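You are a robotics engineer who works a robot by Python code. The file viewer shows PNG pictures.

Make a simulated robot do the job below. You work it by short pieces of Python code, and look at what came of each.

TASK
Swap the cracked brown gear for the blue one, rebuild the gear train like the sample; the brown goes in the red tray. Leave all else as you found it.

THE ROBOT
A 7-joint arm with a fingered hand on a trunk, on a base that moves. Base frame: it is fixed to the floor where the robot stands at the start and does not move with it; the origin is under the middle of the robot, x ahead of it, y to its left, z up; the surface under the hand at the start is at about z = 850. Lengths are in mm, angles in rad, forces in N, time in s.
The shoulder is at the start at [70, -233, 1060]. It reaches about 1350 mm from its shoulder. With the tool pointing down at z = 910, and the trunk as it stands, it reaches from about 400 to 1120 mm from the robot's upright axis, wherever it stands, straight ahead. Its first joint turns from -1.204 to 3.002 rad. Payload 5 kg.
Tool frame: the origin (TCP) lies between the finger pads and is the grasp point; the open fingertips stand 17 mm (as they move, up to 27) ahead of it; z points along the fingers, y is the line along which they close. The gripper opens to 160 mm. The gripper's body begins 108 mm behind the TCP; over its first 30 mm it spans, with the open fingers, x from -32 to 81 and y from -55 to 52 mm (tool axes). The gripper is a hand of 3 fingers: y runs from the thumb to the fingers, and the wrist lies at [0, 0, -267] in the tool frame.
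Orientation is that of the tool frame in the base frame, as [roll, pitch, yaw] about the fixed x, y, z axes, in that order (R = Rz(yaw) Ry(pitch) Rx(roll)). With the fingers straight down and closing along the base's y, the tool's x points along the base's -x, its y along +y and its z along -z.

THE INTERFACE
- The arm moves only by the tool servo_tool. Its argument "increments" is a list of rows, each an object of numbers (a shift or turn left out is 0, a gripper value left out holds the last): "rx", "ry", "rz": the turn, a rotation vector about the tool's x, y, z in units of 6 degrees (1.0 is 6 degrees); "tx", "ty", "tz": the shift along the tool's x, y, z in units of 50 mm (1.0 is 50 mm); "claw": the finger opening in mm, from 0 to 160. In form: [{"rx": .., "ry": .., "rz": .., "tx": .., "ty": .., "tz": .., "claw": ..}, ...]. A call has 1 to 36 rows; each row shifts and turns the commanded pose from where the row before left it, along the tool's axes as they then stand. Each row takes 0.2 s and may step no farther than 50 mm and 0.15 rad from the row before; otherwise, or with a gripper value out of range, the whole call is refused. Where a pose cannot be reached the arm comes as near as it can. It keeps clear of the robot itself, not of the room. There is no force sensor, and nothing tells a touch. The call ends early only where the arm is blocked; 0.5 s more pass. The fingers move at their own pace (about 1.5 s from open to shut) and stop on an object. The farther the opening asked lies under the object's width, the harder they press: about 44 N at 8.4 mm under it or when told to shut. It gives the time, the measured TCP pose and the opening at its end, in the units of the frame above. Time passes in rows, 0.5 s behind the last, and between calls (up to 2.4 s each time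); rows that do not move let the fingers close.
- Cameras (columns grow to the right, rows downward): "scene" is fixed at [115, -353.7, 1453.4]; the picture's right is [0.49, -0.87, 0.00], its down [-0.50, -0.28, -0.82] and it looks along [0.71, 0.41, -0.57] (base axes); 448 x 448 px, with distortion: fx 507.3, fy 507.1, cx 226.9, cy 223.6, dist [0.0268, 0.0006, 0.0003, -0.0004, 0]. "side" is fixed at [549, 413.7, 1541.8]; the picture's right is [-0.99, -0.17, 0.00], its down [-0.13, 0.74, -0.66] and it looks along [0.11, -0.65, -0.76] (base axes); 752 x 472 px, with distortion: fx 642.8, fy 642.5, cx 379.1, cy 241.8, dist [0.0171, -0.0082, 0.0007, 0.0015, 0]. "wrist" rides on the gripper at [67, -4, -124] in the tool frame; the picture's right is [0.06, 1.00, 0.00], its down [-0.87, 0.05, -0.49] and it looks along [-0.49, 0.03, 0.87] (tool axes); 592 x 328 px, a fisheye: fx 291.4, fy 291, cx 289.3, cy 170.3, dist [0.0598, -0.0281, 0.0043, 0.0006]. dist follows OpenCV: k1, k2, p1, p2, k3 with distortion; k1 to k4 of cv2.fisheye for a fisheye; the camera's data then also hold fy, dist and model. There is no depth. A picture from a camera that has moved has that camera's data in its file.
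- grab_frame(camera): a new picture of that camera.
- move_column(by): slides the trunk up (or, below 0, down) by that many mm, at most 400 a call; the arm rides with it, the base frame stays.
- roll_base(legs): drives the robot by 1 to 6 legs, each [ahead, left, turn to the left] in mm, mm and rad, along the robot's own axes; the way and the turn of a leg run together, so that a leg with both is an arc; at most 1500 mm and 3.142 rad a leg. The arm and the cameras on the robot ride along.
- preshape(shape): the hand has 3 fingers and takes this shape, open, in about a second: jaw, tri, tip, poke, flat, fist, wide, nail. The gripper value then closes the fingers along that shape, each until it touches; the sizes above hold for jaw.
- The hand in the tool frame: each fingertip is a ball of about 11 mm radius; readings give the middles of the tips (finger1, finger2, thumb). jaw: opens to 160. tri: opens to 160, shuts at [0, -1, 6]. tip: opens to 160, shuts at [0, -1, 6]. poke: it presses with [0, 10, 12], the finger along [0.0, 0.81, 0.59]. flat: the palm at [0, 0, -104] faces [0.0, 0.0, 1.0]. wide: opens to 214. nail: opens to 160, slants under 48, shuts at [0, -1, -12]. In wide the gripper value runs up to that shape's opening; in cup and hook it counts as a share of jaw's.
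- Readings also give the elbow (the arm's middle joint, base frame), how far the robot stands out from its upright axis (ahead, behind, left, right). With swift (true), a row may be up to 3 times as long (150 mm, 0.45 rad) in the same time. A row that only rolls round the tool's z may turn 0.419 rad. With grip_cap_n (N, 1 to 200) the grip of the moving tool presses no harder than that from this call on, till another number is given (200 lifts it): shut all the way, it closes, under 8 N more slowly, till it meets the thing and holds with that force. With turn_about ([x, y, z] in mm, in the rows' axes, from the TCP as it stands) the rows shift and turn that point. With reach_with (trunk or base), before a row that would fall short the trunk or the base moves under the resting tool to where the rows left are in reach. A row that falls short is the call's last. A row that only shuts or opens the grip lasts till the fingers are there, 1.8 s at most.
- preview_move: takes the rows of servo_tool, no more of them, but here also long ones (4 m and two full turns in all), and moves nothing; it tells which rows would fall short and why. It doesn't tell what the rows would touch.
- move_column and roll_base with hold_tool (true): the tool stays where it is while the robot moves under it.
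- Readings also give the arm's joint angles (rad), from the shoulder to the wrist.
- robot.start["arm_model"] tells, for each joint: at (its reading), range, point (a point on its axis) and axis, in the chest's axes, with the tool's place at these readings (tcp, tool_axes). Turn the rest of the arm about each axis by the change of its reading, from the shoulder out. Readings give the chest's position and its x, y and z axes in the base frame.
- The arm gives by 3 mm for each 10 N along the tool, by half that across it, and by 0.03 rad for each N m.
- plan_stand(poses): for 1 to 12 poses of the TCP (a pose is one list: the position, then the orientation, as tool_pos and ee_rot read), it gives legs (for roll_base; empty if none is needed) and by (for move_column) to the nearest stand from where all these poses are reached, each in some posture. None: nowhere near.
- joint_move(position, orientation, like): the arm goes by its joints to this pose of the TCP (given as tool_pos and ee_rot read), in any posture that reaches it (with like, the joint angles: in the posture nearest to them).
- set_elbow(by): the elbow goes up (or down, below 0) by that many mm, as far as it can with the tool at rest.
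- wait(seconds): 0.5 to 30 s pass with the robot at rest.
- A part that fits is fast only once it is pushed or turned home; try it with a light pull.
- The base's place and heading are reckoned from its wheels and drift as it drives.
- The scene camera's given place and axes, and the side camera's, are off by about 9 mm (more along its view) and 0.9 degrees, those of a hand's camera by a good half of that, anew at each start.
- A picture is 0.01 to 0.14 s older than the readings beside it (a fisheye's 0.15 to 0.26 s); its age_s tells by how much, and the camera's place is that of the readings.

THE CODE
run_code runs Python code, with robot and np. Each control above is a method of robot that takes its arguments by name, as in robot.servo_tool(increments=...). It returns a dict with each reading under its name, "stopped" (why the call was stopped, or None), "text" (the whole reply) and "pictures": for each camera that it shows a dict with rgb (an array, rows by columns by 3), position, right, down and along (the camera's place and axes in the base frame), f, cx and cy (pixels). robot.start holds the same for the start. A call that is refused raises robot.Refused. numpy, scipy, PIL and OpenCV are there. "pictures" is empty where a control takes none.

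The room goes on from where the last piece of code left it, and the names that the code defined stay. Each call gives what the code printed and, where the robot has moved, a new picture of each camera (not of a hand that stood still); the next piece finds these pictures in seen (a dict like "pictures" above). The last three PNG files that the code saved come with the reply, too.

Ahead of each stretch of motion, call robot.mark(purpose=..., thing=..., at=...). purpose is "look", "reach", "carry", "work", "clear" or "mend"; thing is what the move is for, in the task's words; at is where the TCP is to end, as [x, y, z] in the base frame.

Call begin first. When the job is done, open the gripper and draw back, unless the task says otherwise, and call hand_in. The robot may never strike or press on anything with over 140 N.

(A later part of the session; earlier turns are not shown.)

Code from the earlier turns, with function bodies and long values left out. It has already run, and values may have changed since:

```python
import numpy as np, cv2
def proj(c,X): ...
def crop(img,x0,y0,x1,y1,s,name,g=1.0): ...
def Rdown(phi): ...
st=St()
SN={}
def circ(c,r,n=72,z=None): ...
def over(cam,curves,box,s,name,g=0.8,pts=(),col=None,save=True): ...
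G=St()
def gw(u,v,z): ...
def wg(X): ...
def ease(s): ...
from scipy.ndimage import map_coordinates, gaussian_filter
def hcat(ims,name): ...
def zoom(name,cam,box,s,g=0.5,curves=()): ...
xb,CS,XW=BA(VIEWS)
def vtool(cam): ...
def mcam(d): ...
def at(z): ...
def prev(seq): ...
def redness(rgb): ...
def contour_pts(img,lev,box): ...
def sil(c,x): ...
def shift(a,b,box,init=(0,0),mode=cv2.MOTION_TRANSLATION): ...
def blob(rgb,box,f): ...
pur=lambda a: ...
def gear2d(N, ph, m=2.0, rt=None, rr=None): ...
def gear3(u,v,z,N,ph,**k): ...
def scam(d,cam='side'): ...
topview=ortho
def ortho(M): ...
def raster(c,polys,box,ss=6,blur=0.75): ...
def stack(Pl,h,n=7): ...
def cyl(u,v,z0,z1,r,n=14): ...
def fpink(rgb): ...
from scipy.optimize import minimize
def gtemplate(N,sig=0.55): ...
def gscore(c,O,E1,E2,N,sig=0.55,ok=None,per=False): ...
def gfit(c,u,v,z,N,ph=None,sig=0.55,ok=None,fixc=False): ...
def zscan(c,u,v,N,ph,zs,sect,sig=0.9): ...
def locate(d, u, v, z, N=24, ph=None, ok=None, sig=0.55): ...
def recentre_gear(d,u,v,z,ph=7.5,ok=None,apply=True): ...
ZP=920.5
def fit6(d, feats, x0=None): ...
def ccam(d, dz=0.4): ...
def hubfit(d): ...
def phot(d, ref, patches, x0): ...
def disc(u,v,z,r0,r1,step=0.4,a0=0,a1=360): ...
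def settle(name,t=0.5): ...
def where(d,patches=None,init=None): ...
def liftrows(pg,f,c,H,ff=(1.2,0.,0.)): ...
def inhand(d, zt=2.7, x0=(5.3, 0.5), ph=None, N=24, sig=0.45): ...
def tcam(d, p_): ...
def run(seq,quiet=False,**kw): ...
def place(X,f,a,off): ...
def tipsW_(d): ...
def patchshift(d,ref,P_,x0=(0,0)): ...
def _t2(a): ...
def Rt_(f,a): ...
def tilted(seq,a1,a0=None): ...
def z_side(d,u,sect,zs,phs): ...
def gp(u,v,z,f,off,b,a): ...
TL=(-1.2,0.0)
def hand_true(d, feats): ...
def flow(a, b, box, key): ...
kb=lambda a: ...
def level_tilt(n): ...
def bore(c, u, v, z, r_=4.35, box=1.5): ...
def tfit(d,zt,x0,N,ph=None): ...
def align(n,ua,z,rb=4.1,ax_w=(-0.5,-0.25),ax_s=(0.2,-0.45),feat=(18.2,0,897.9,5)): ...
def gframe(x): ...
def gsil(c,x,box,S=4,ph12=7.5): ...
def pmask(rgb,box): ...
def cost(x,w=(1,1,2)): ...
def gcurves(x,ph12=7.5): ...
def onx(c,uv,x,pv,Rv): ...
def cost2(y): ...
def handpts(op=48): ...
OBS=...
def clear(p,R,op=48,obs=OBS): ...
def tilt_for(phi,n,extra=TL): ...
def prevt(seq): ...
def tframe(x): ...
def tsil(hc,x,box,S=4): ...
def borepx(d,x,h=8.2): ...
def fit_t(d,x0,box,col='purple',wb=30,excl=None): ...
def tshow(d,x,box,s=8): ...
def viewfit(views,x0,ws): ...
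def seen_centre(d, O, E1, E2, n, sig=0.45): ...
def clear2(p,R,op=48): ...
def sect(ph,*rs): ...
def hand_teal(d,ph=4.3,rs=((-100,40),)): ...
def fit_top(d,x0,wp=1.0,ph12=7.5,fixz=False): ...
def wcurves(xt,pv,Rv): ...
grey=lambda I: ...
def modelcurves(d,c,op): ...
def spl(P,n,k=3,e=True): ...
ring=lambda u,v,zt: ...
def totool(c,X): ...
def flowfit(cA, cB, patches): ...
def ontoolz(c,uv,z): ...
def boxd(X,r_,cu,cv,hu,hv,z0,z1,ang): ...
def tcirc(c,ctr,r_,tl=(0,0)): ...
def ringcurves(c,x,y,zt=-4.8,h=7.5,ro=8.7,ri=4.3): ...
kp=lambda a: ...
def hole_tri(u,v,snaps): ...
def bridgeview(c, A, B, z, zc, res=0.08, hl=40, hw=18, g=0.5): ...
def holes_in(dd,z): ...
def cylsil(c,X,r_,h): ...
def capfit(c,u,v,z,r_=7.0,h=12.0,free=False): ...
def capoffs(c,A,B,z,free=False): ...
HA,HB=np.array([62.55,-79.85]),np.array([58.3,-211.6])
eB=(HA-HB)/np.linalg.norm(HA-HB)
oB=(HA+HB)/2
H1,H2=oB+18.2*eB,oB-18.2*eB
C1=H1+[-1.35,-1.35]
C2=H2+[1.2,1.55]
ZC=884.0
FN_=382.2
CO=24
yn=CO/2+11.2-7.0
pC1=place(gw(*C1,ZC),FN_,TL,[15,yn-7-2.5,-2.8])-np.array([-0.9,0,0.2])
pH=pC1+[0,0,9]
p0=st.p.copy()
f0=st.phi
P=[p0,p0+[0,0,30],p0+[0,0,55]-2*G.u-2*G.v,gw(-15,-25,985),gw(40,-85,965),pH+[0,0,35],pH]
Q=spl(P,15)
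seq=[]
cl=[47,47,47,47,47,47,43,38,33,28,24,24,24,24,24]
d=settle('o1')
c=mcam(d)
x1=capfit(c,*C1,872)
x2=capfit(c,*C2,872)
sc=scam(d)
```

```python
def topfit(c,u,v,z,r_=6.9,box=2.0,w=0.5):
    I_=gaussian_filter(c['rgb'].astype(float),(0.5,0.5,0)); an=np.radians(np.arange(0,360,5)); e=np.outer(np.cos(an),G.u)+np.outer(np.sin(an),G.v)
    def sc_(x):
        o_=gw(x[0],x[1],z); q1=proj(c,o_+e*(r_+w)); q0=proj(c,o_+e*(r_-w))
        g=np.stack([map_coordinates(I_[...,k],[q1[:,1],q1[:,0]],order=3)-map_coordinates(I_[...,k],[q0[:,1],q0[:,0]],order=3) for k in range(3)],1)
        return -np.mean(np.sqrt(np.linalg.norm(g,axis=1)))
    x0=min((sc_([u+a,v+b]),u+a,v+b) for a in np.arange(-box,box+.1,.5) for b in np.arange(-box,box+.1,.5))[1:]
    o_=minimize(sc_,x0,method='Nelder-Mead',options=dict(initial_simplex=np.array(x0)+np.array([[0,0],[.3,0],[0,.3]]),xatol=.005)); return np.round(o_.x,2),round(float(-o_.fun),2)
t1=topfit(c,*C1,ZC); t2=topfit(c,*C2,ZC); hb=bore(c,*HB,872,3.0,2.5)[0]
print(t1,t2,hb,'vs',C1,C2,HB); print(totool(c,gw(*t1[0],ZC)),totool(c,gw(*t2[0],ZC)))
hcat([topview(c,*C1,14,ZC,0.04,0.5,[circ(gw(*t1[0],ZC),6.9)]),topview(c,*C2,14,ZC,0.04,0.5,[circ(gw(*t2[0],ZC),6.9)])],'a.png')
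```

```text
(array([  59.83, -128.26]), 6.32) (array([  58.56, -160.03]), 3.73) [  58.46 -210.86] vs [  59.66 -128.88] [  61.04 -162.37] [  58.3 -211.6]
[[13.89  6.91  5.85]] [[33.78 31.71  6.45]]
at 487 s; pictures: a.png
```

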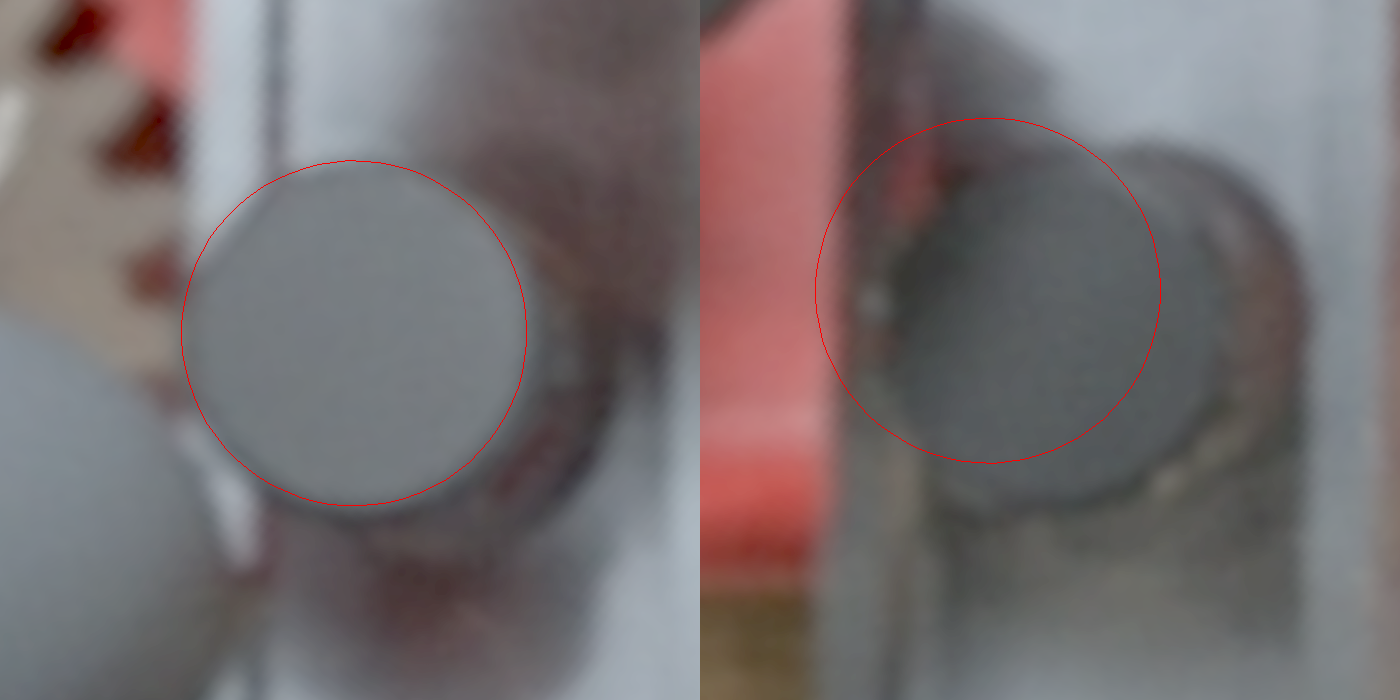

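```python
Rk=Rdown(st.phi); p0=st.p.copy(); dv=Rk@np.array([-0.5,0.7,0])
r=run([(p0+dv*k+[0,0,-z],FN_,None) for k,z in ((0.8,2),(1,5),(1,7.5),(1,8.7))])
d=settle('o2')
def capstate(d,Cg,hole=HB):
    c=mcam(d); hb=bore(c,*hole,872,3.0,2.5); off=hb[0]-hole; t=topfit(c,*(Cg+off),ZC,box=1.5)
    print(d['name'],'hole seen off',np.round(off,2),hb[1],'cap',t[0]-off,t[1],'in tool',totool(c,gw(*t[0],ZC))[0]); return c,t[0]-off,t[0]
c,g1,raw=capstate(d,C1); print('to go',H1-g1)
hcat([topview(c,*raw,14,ZC,0.04,0.5,[circ(gw(*raw,ZC),6.9)]),topview(c,*HB,14,872,0.04,0.5,[circ(gw(*(HB+raw-g1),872),3)])],'a.png')
```

```text
t 488.5 stop None pos [833.8, 10.1, 881.8] d [-1.34 -1.9   0.6 ] rot err(deg) [-0.02 -0.19  0.02] w 23.3
   tips [[14.9, 22.2, -12.1], [-15.6, 22.0, -11.8], [0.3, -23.3, -13.0]] q [2.22, 0.147, -2.251, 1.538, -1.045, 0.639, -2.19]
t 489.0 stop None pos [833.8, 10.2, 881.9] d [-1.34 -1.8   0.7 ] rot err(deg) [-0.02 -0.19  0.02] w 23.3
   tips [[14.9, 22.2, -12.1], [-15.6, 22.0, -11.8], [0.3, -23.3, -13.0]] q [2.22, 0.147, -2.251, 1.538, -1.045, 0.639, -2.19]
o2 hole seen off [0.85 1.72] 6.4 cap [  59.65 -129.2 ] 6.91 in tool [14.95  4.93 -2.98]
to go [1.36 1.67]
at 489 s; pictures: scene, wrist, side, a.png
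```

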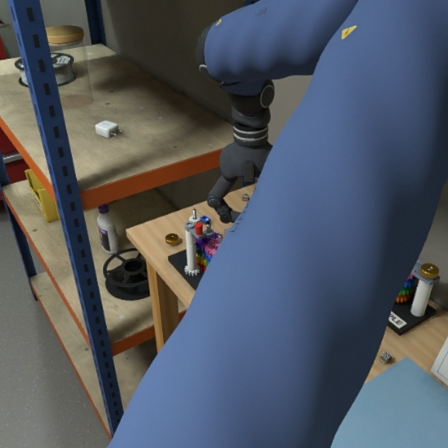

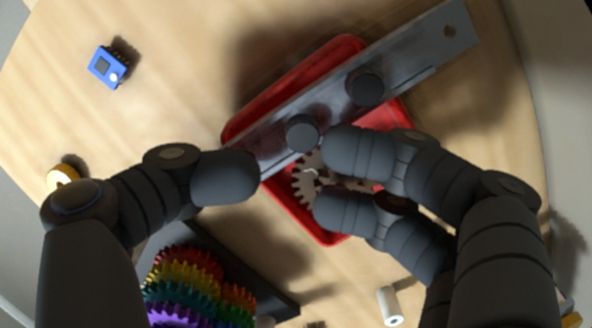

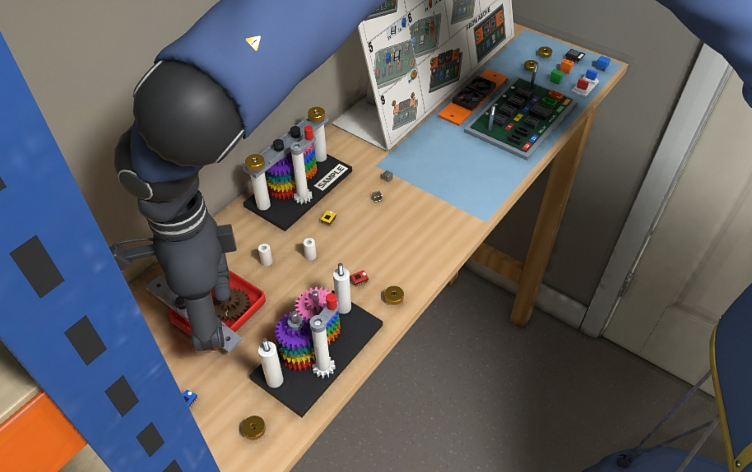

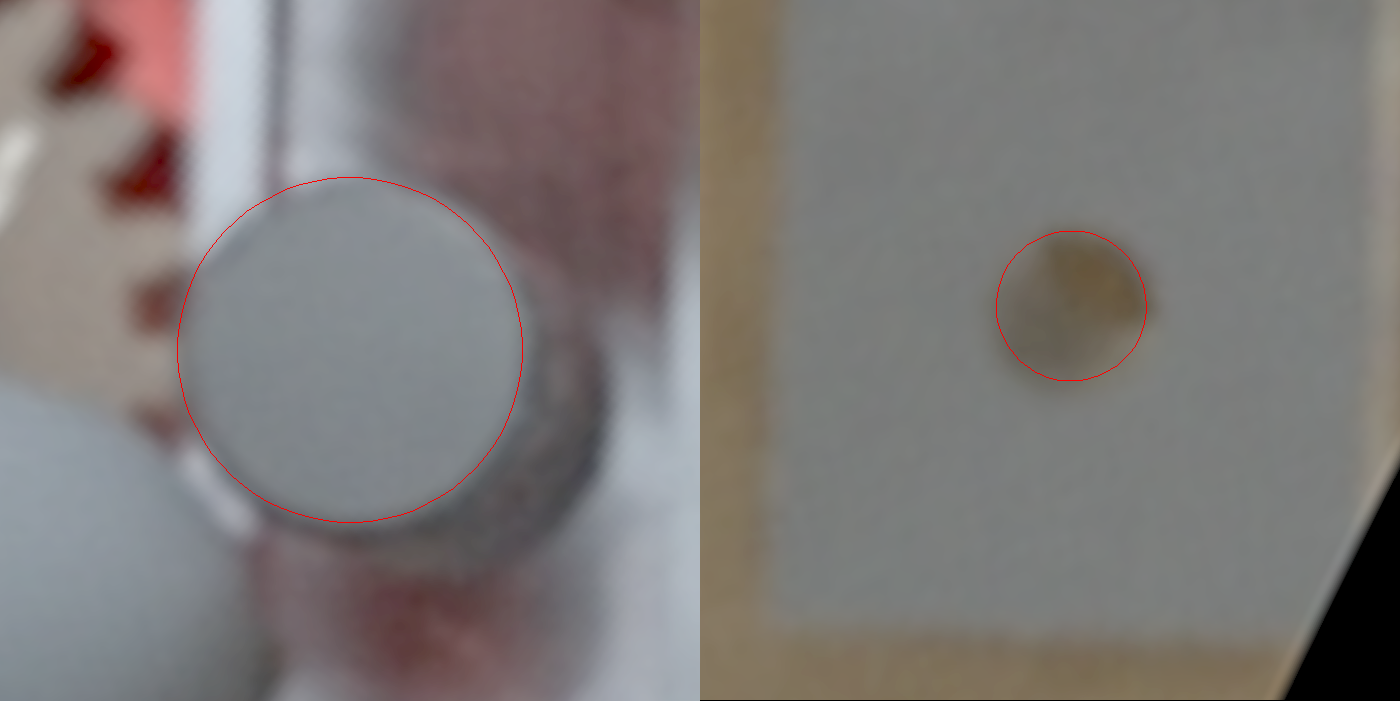

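```python
p0=st.p.copy(); e=-Rk[:,1]
r=run([(p0+e*s,FN_,None) for s in (2,3.5,4.6,5.4)],quiet=True)
d=settle('o3')
c,g1,raw=capstate(d,C1+[0.7,0.7]); print('to go',H1-g1)
hcat([topview(c,*raw,14,ZC,0.04,0.5,[circ(gw(*raw,ZC),6.9)]),topview(c,*HB,14,872,0.04,0.5,[circ(gw(*(HB+raw-g1),872),3)])],'a.png')
```

```text
t 490.5 stop None pos [830.9, 16.8, 881.5] d [-2.24 -0.2   0.3 ] rot err(deg) [ 0.   -0.25  0.02] w 23.3
   tips [[14.9, 22.2, -12.1], [-15.6, 22.0, -11.8], [0.3, -23.3, -13.0]] q [2.218, 0.141, -2.246, 1.536, -1.045, 0.639, -2.183]
o3 hole seen off [ 0.4 -0.2] 6.5 cap [  62.23 -125.5 ] 6.75 in tool [13.88  7.56 -1.91]
to go [-1.22 -2.03]
at 491 s; pictures: scene, wrist, side, a.png
```

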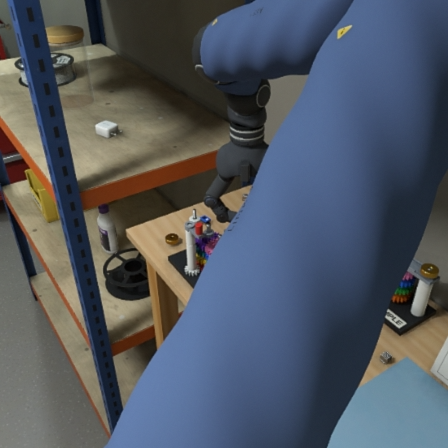

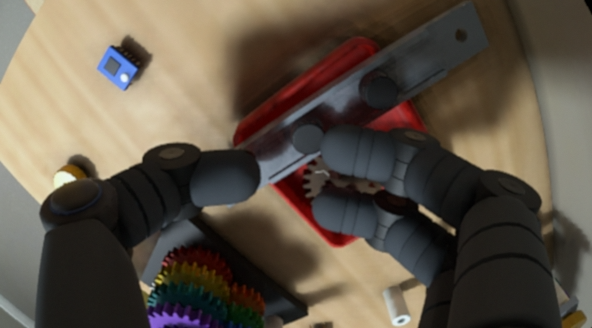

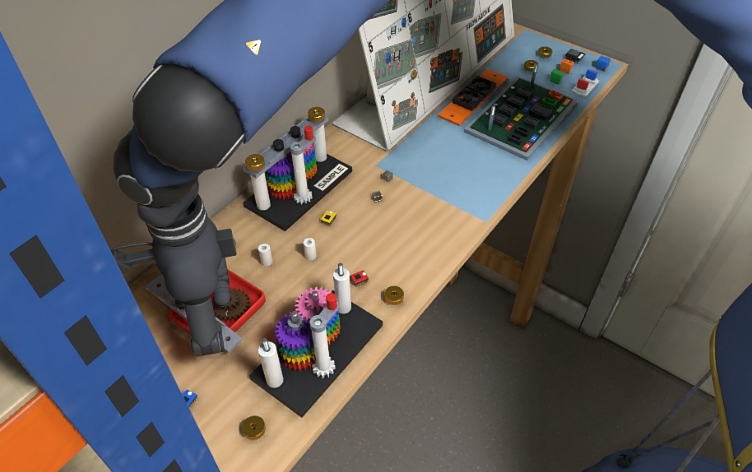

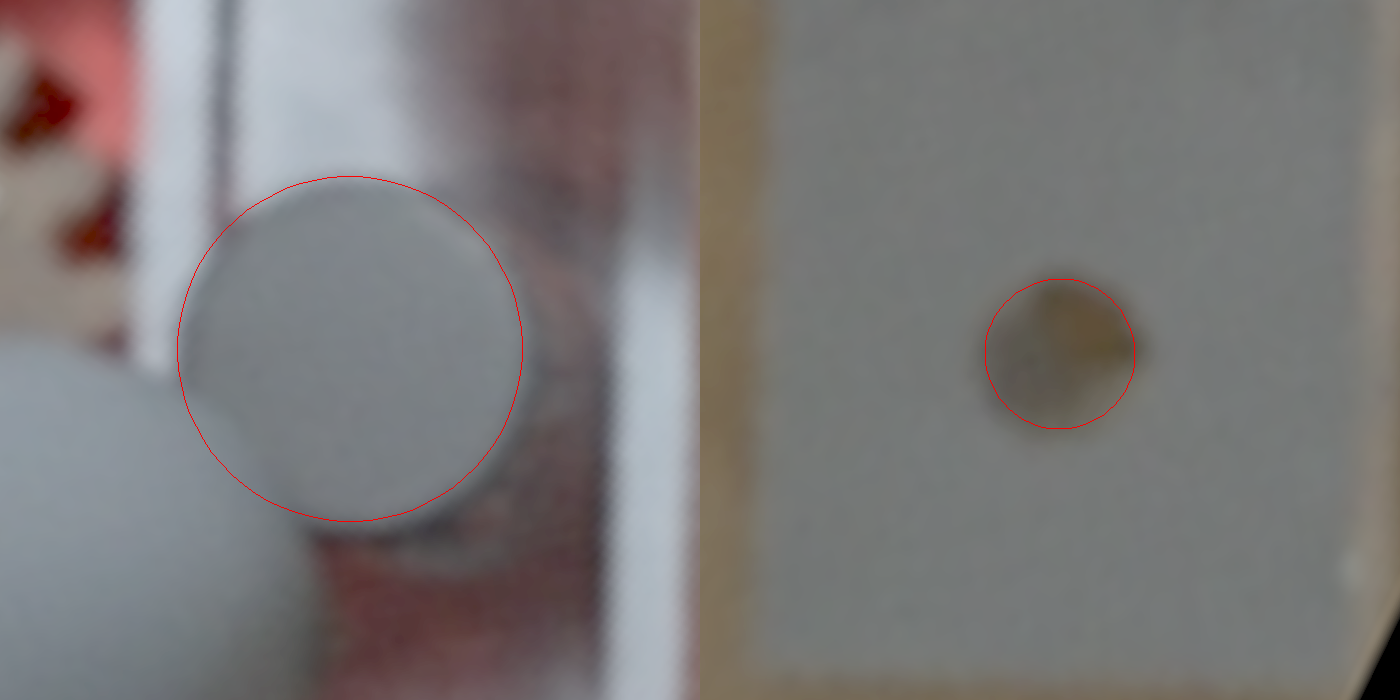

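```python
p0=st.p.copy(); ex,ey=Rk[:,0],Rk[:,1]
W=[(0,2.0,0.3,24),(4,3.5,0.6,24),(8.5,6,0.8,20),(10.9,9,0.8,17),(10.9,10.3,0.8,17)]
r=run([(p0+a*ex+b*ey+[0,0,z],FN_,cw) for a,b,z,cw in W],quiet=True)
d=settle('o4')
c,g1,raw=capstate(d,C1+[1.8,2.5]); print('to go',H1-g1)
x2=capfit(c,*(C2+raw-g1),872); print('cap2',x2[0]-(raw-g1),x2[1],totool(c,gw(*x2[0],ZC)))
hcat([topview(c,*raw,14,ZC,0.04,0.5,[circ(gw(*raw,ZC),6.9)]),topview(c,*HB,14,872,0.04,0.5,[circ(gw(*(HB+raw-g1),872),3)])],'a.png')
crop(d['wrist']['rgb'],190,30,470,260,5,'b.png',0.55)
```

```text
t 492.5 stop None pos [846.3, 11.4, 883.6] d [-0.84 -0.2   1.6 ] rot err(deg) [ 0.12 -0.38  0.08] w 17.7
   tips [[15.6, 19.1, -12.1], [-15.0, 19.0, -12.6], [0.3, -20.3, -13.6]] q [2.215, 0.134, -2.26, 1.501, -1.047, 0.653, -2.211]
o4 hole seen off [0.34 0.33] 6.9 cap [  60.4  -123.59] 5.01 in tool [ 0.34 -2.83 -0.47]
to go [ 0.61 -3.94]
cap2 [  61.19 -162.66] 5.8 [[26.53 26.16  0.25]]
at 493 s; pictures: scene, wrist, side, a.png, b.png
```

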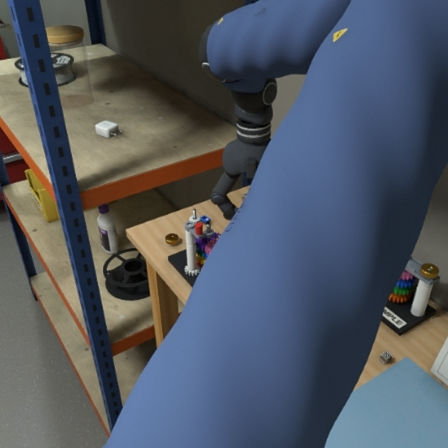

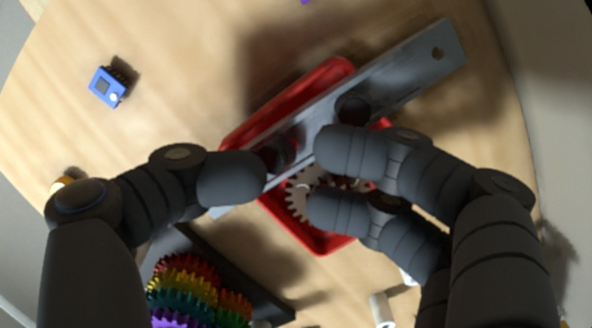

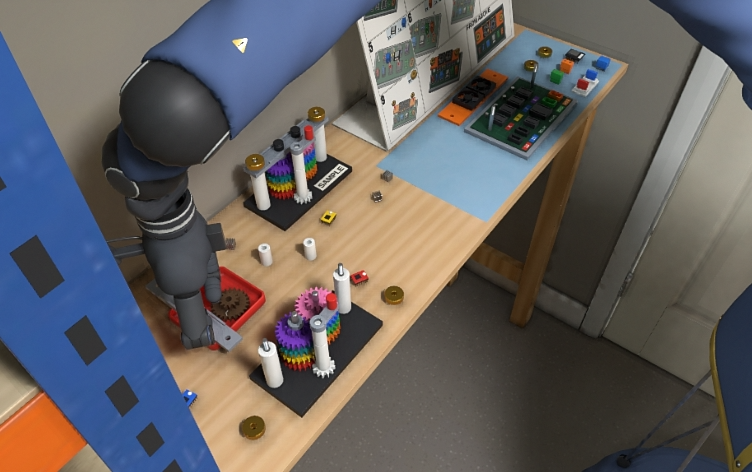

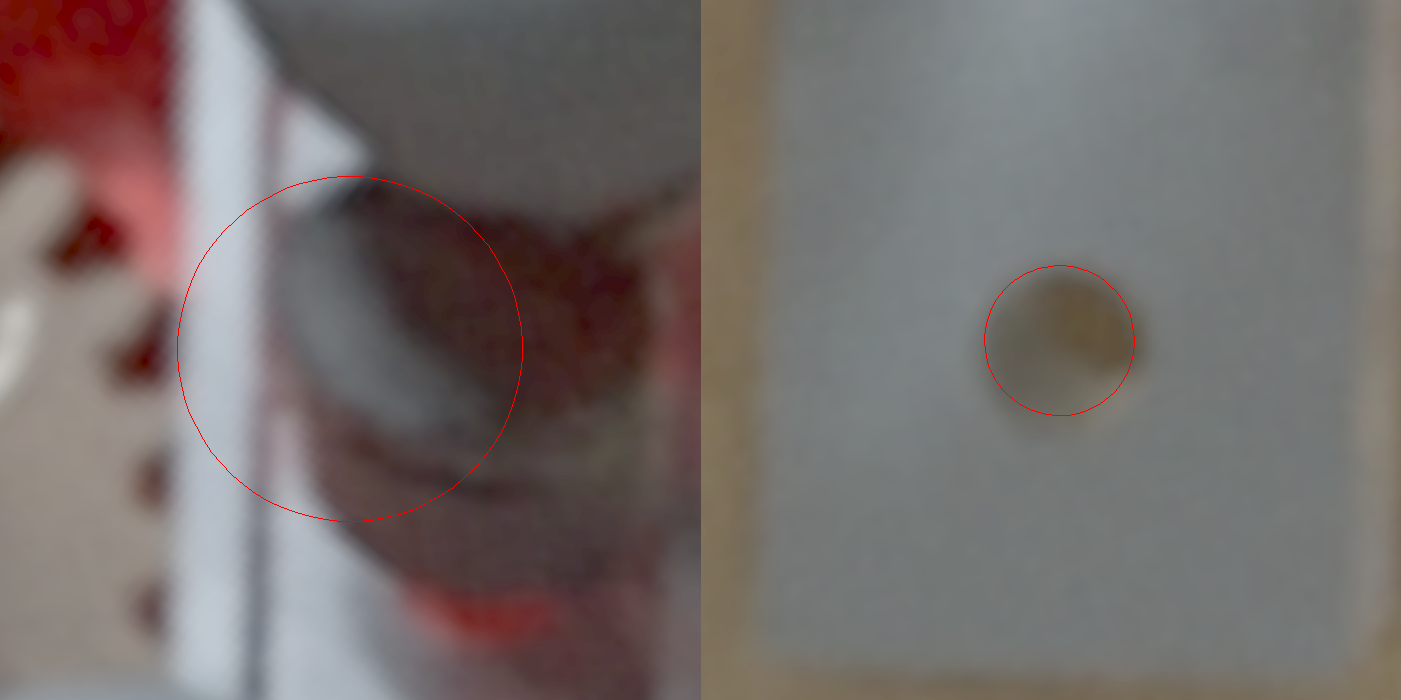

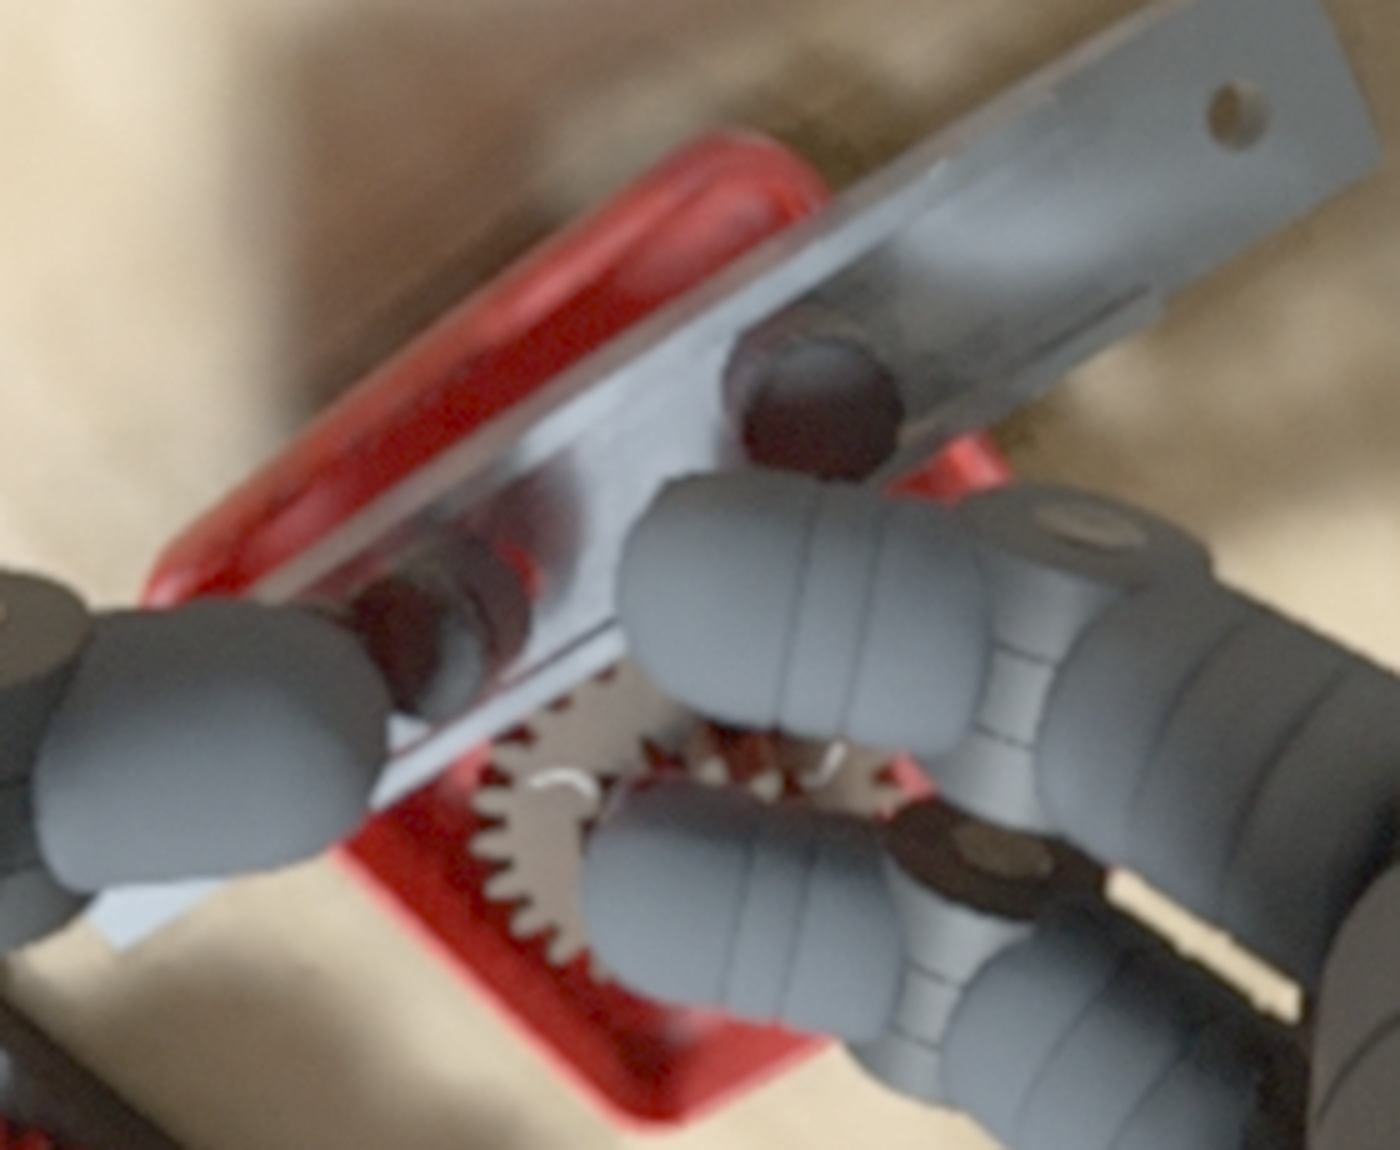

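```python
off=raw-g1
def vw(n,box,s,curves=(),g=0.45,lo=0,hi=200):
    cc=mcam(SN[n]); cc=dict(cc); cc['rgb']=np.clip((cc['rgb'].astype(float)-lo)/(hi-lo)*255,0,255).astype(np.uint8); return over(cc,curves,box,s,'x.png',g,save=False)
cv=[circ(gw(*(H1+off),872),4.3),circ(gw(*(H1+off),867),4.3),circ(gw(64.7,-121,ZC),7),circ(gw(64.7,-121,872),7)]
hcat([vw('o4',(250,115,315,185),14),vw('o4',(250,115,315,185),14,cv)],'a.png')
hcat([vw('o2',(275,95,340,165),14),vw('o3',(275,95,340,165),14)],'b.png')
hcat([zoom(n,'side',(145,270,250,365),9,0.6) for n in ('o3','o4')],'c.png')
```

```text
at 493 s; pictures: a.png, b.png, c.png
```

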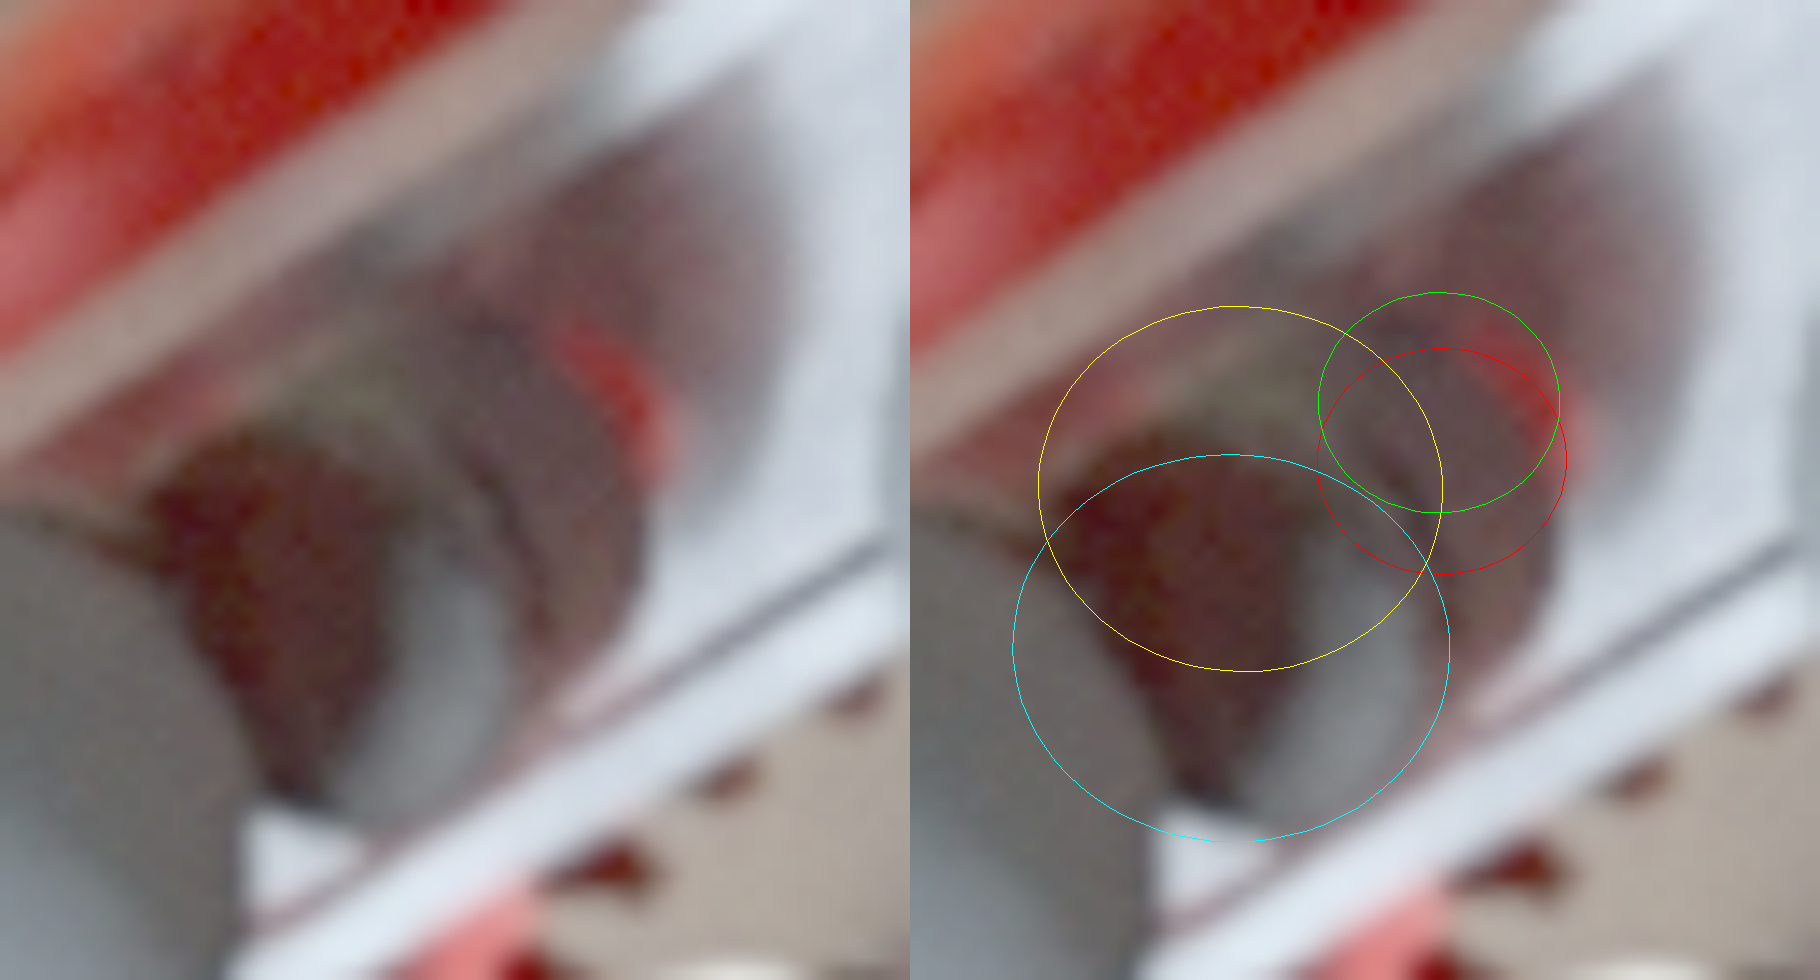

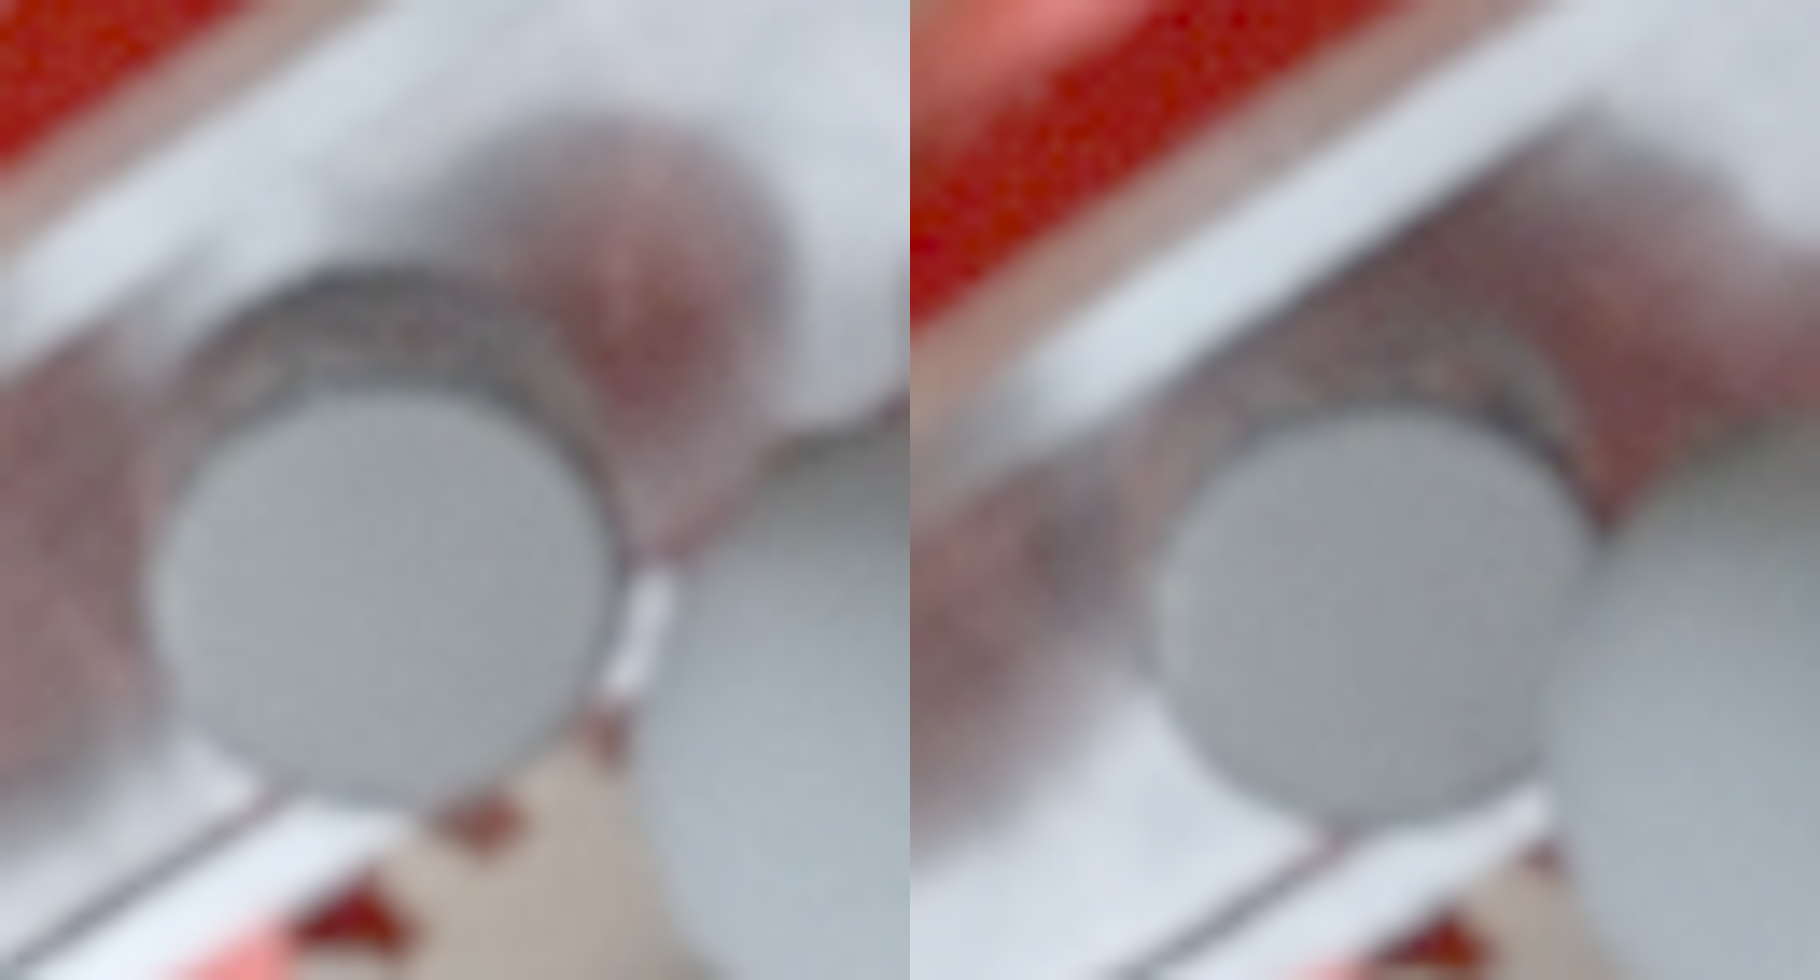

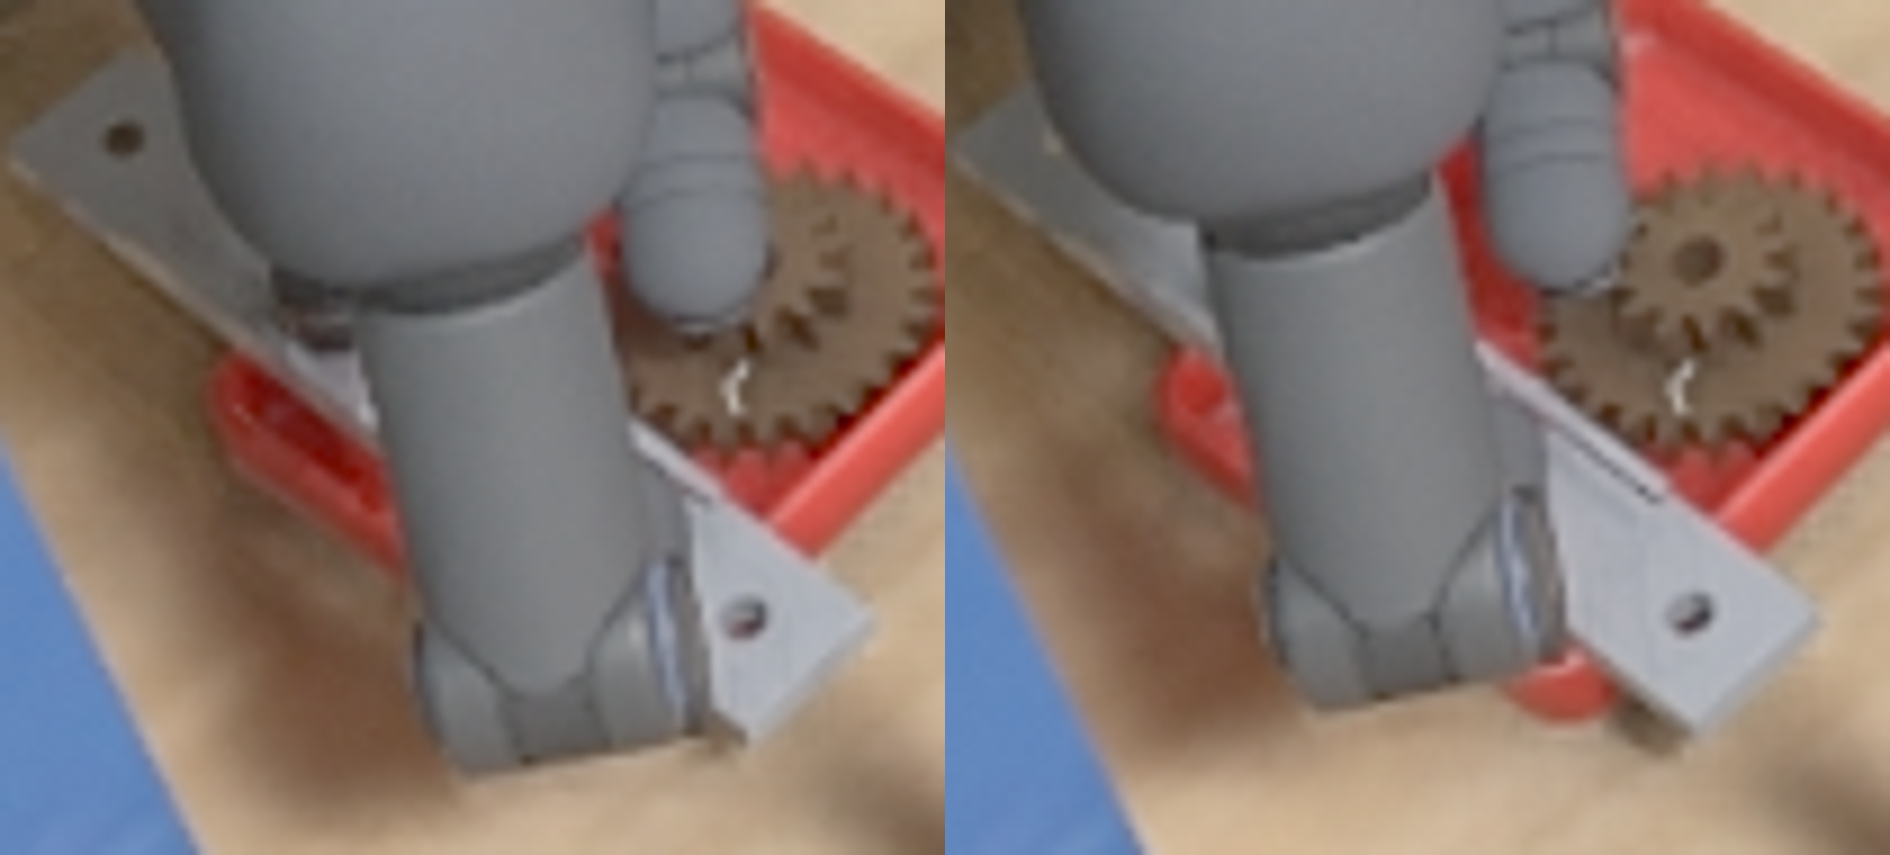

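```python
d=settle('o5',1.0)
hcat([vw('o4',(245,110,315,185),13),vw('o5',(245,110,315,185),13)],'a.png')
print(wg(vtool(mcam(d))[0]))
x,y=proj(CS['scene'],gw(60,-130,880))[0].astype(int); print(x,y)
hcat([zoom(n,'scene',(x-50,y-50,x+40,y+40),9,0.6) for n in ('o3','o5')],'b.png')
```

```text
t 493.8 stop None pos [845.6, 11.2, 880.7] d [-1.54 -0.4  -1.3 ] rot err(deg) [-0.05 -0.27  0.08] w 17.3
   tips [[15.6, 19.1, -12.1], [-15.0, 19.0, -12.6], [-0.4, -19.5, -12.9]] q [2.213, 0.134, -2.26, 1.503, -1.047, 0.651, -2.211]
[  58.6  -124.6   881.67]
254 219
at 494 s; pictures: scene, wrist, side, a.png, b.png
```

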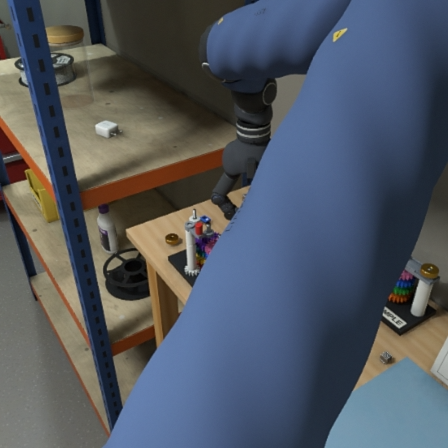

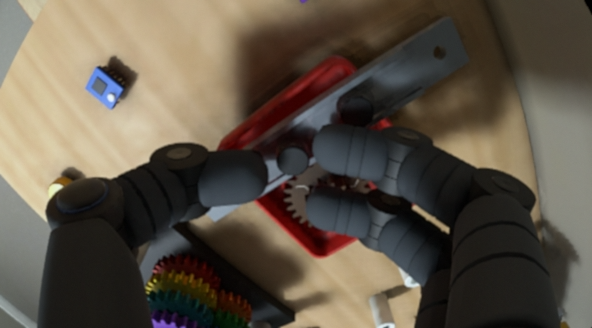

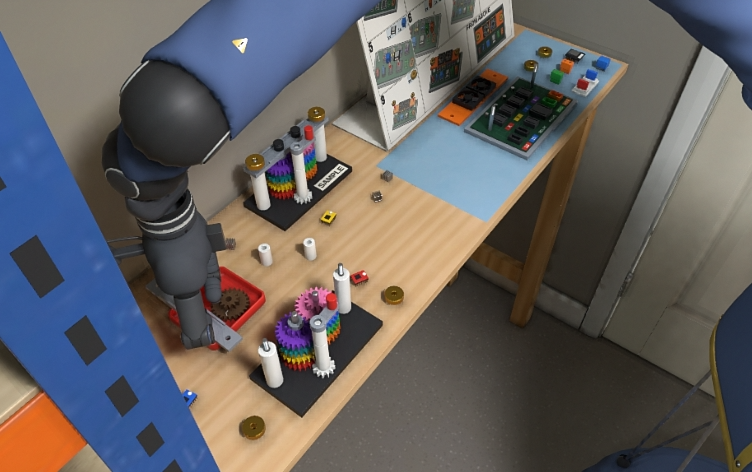

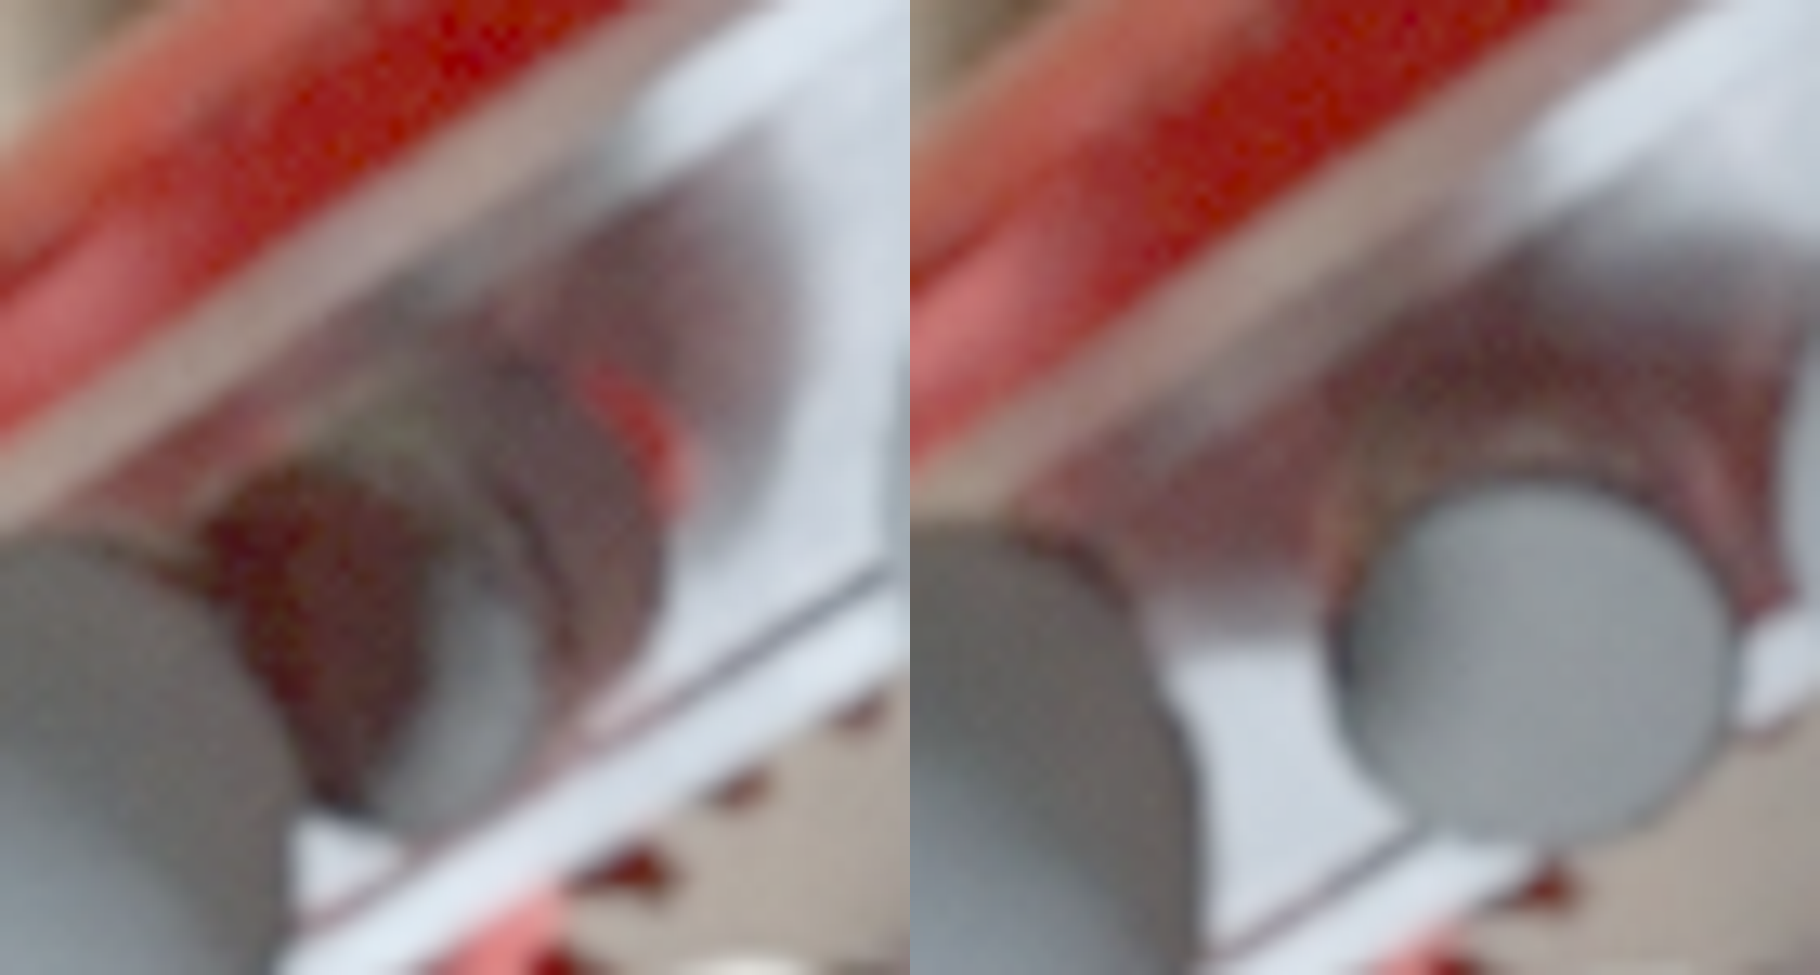

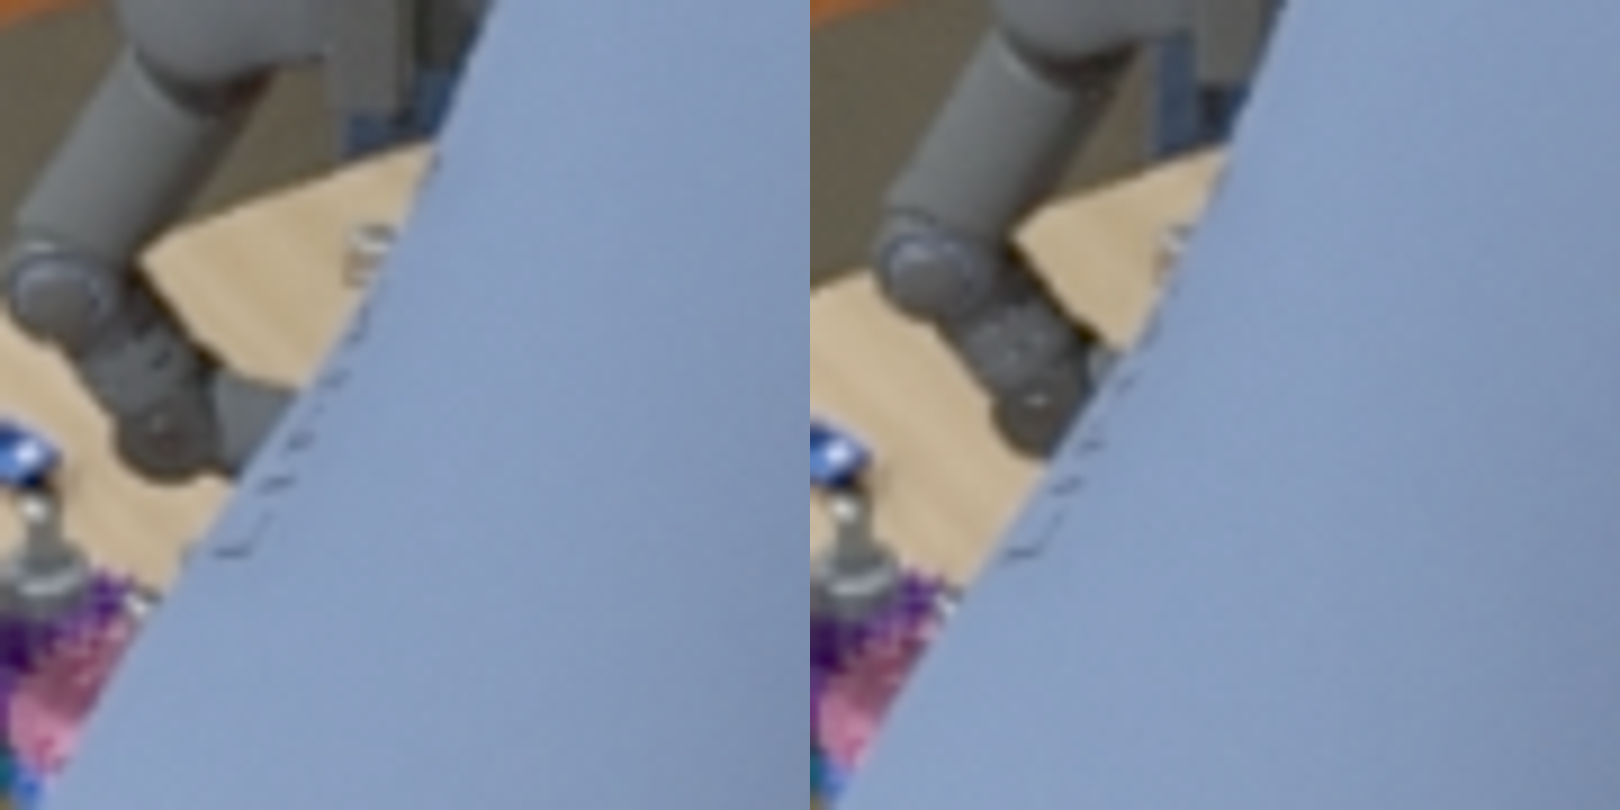

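```python
c,g1,raw=capstate(d,H1+[-1,-1]); print('to go',H1-g1)
x2=capfit(c,*(C2+raw-g1),872); print('cap2',x2[0]-(raw-g1),x2[1],totool(c,gw(*x2[0],ZC)))
hcat([topview(c,*raw,14,ZC,0.04,0.5,[circ(gw(*raw,ZC),6.9),circ(gw(*raw,872),6.9)]),topview(c,*HB,14,872,0.04,0.5,[circ(gw(*(HB+raw-g1),872),3)])],'a.png')
crop(d['wrist']['rgb'],190,30,470,260,5,'b.png',0.55)
```

```text
o5 hole seen off [0.81 0.44] 6.5 cap [  58.75 -128.25] 6.74 in tool [ 2.84  1.84 -2.28]
to go [2.26 0.72]
cap2 [  61.18 -163.61] 5.4 [[27.82 26.98 -1.64]]
at 494 s; pictures: a.png, b.png
```

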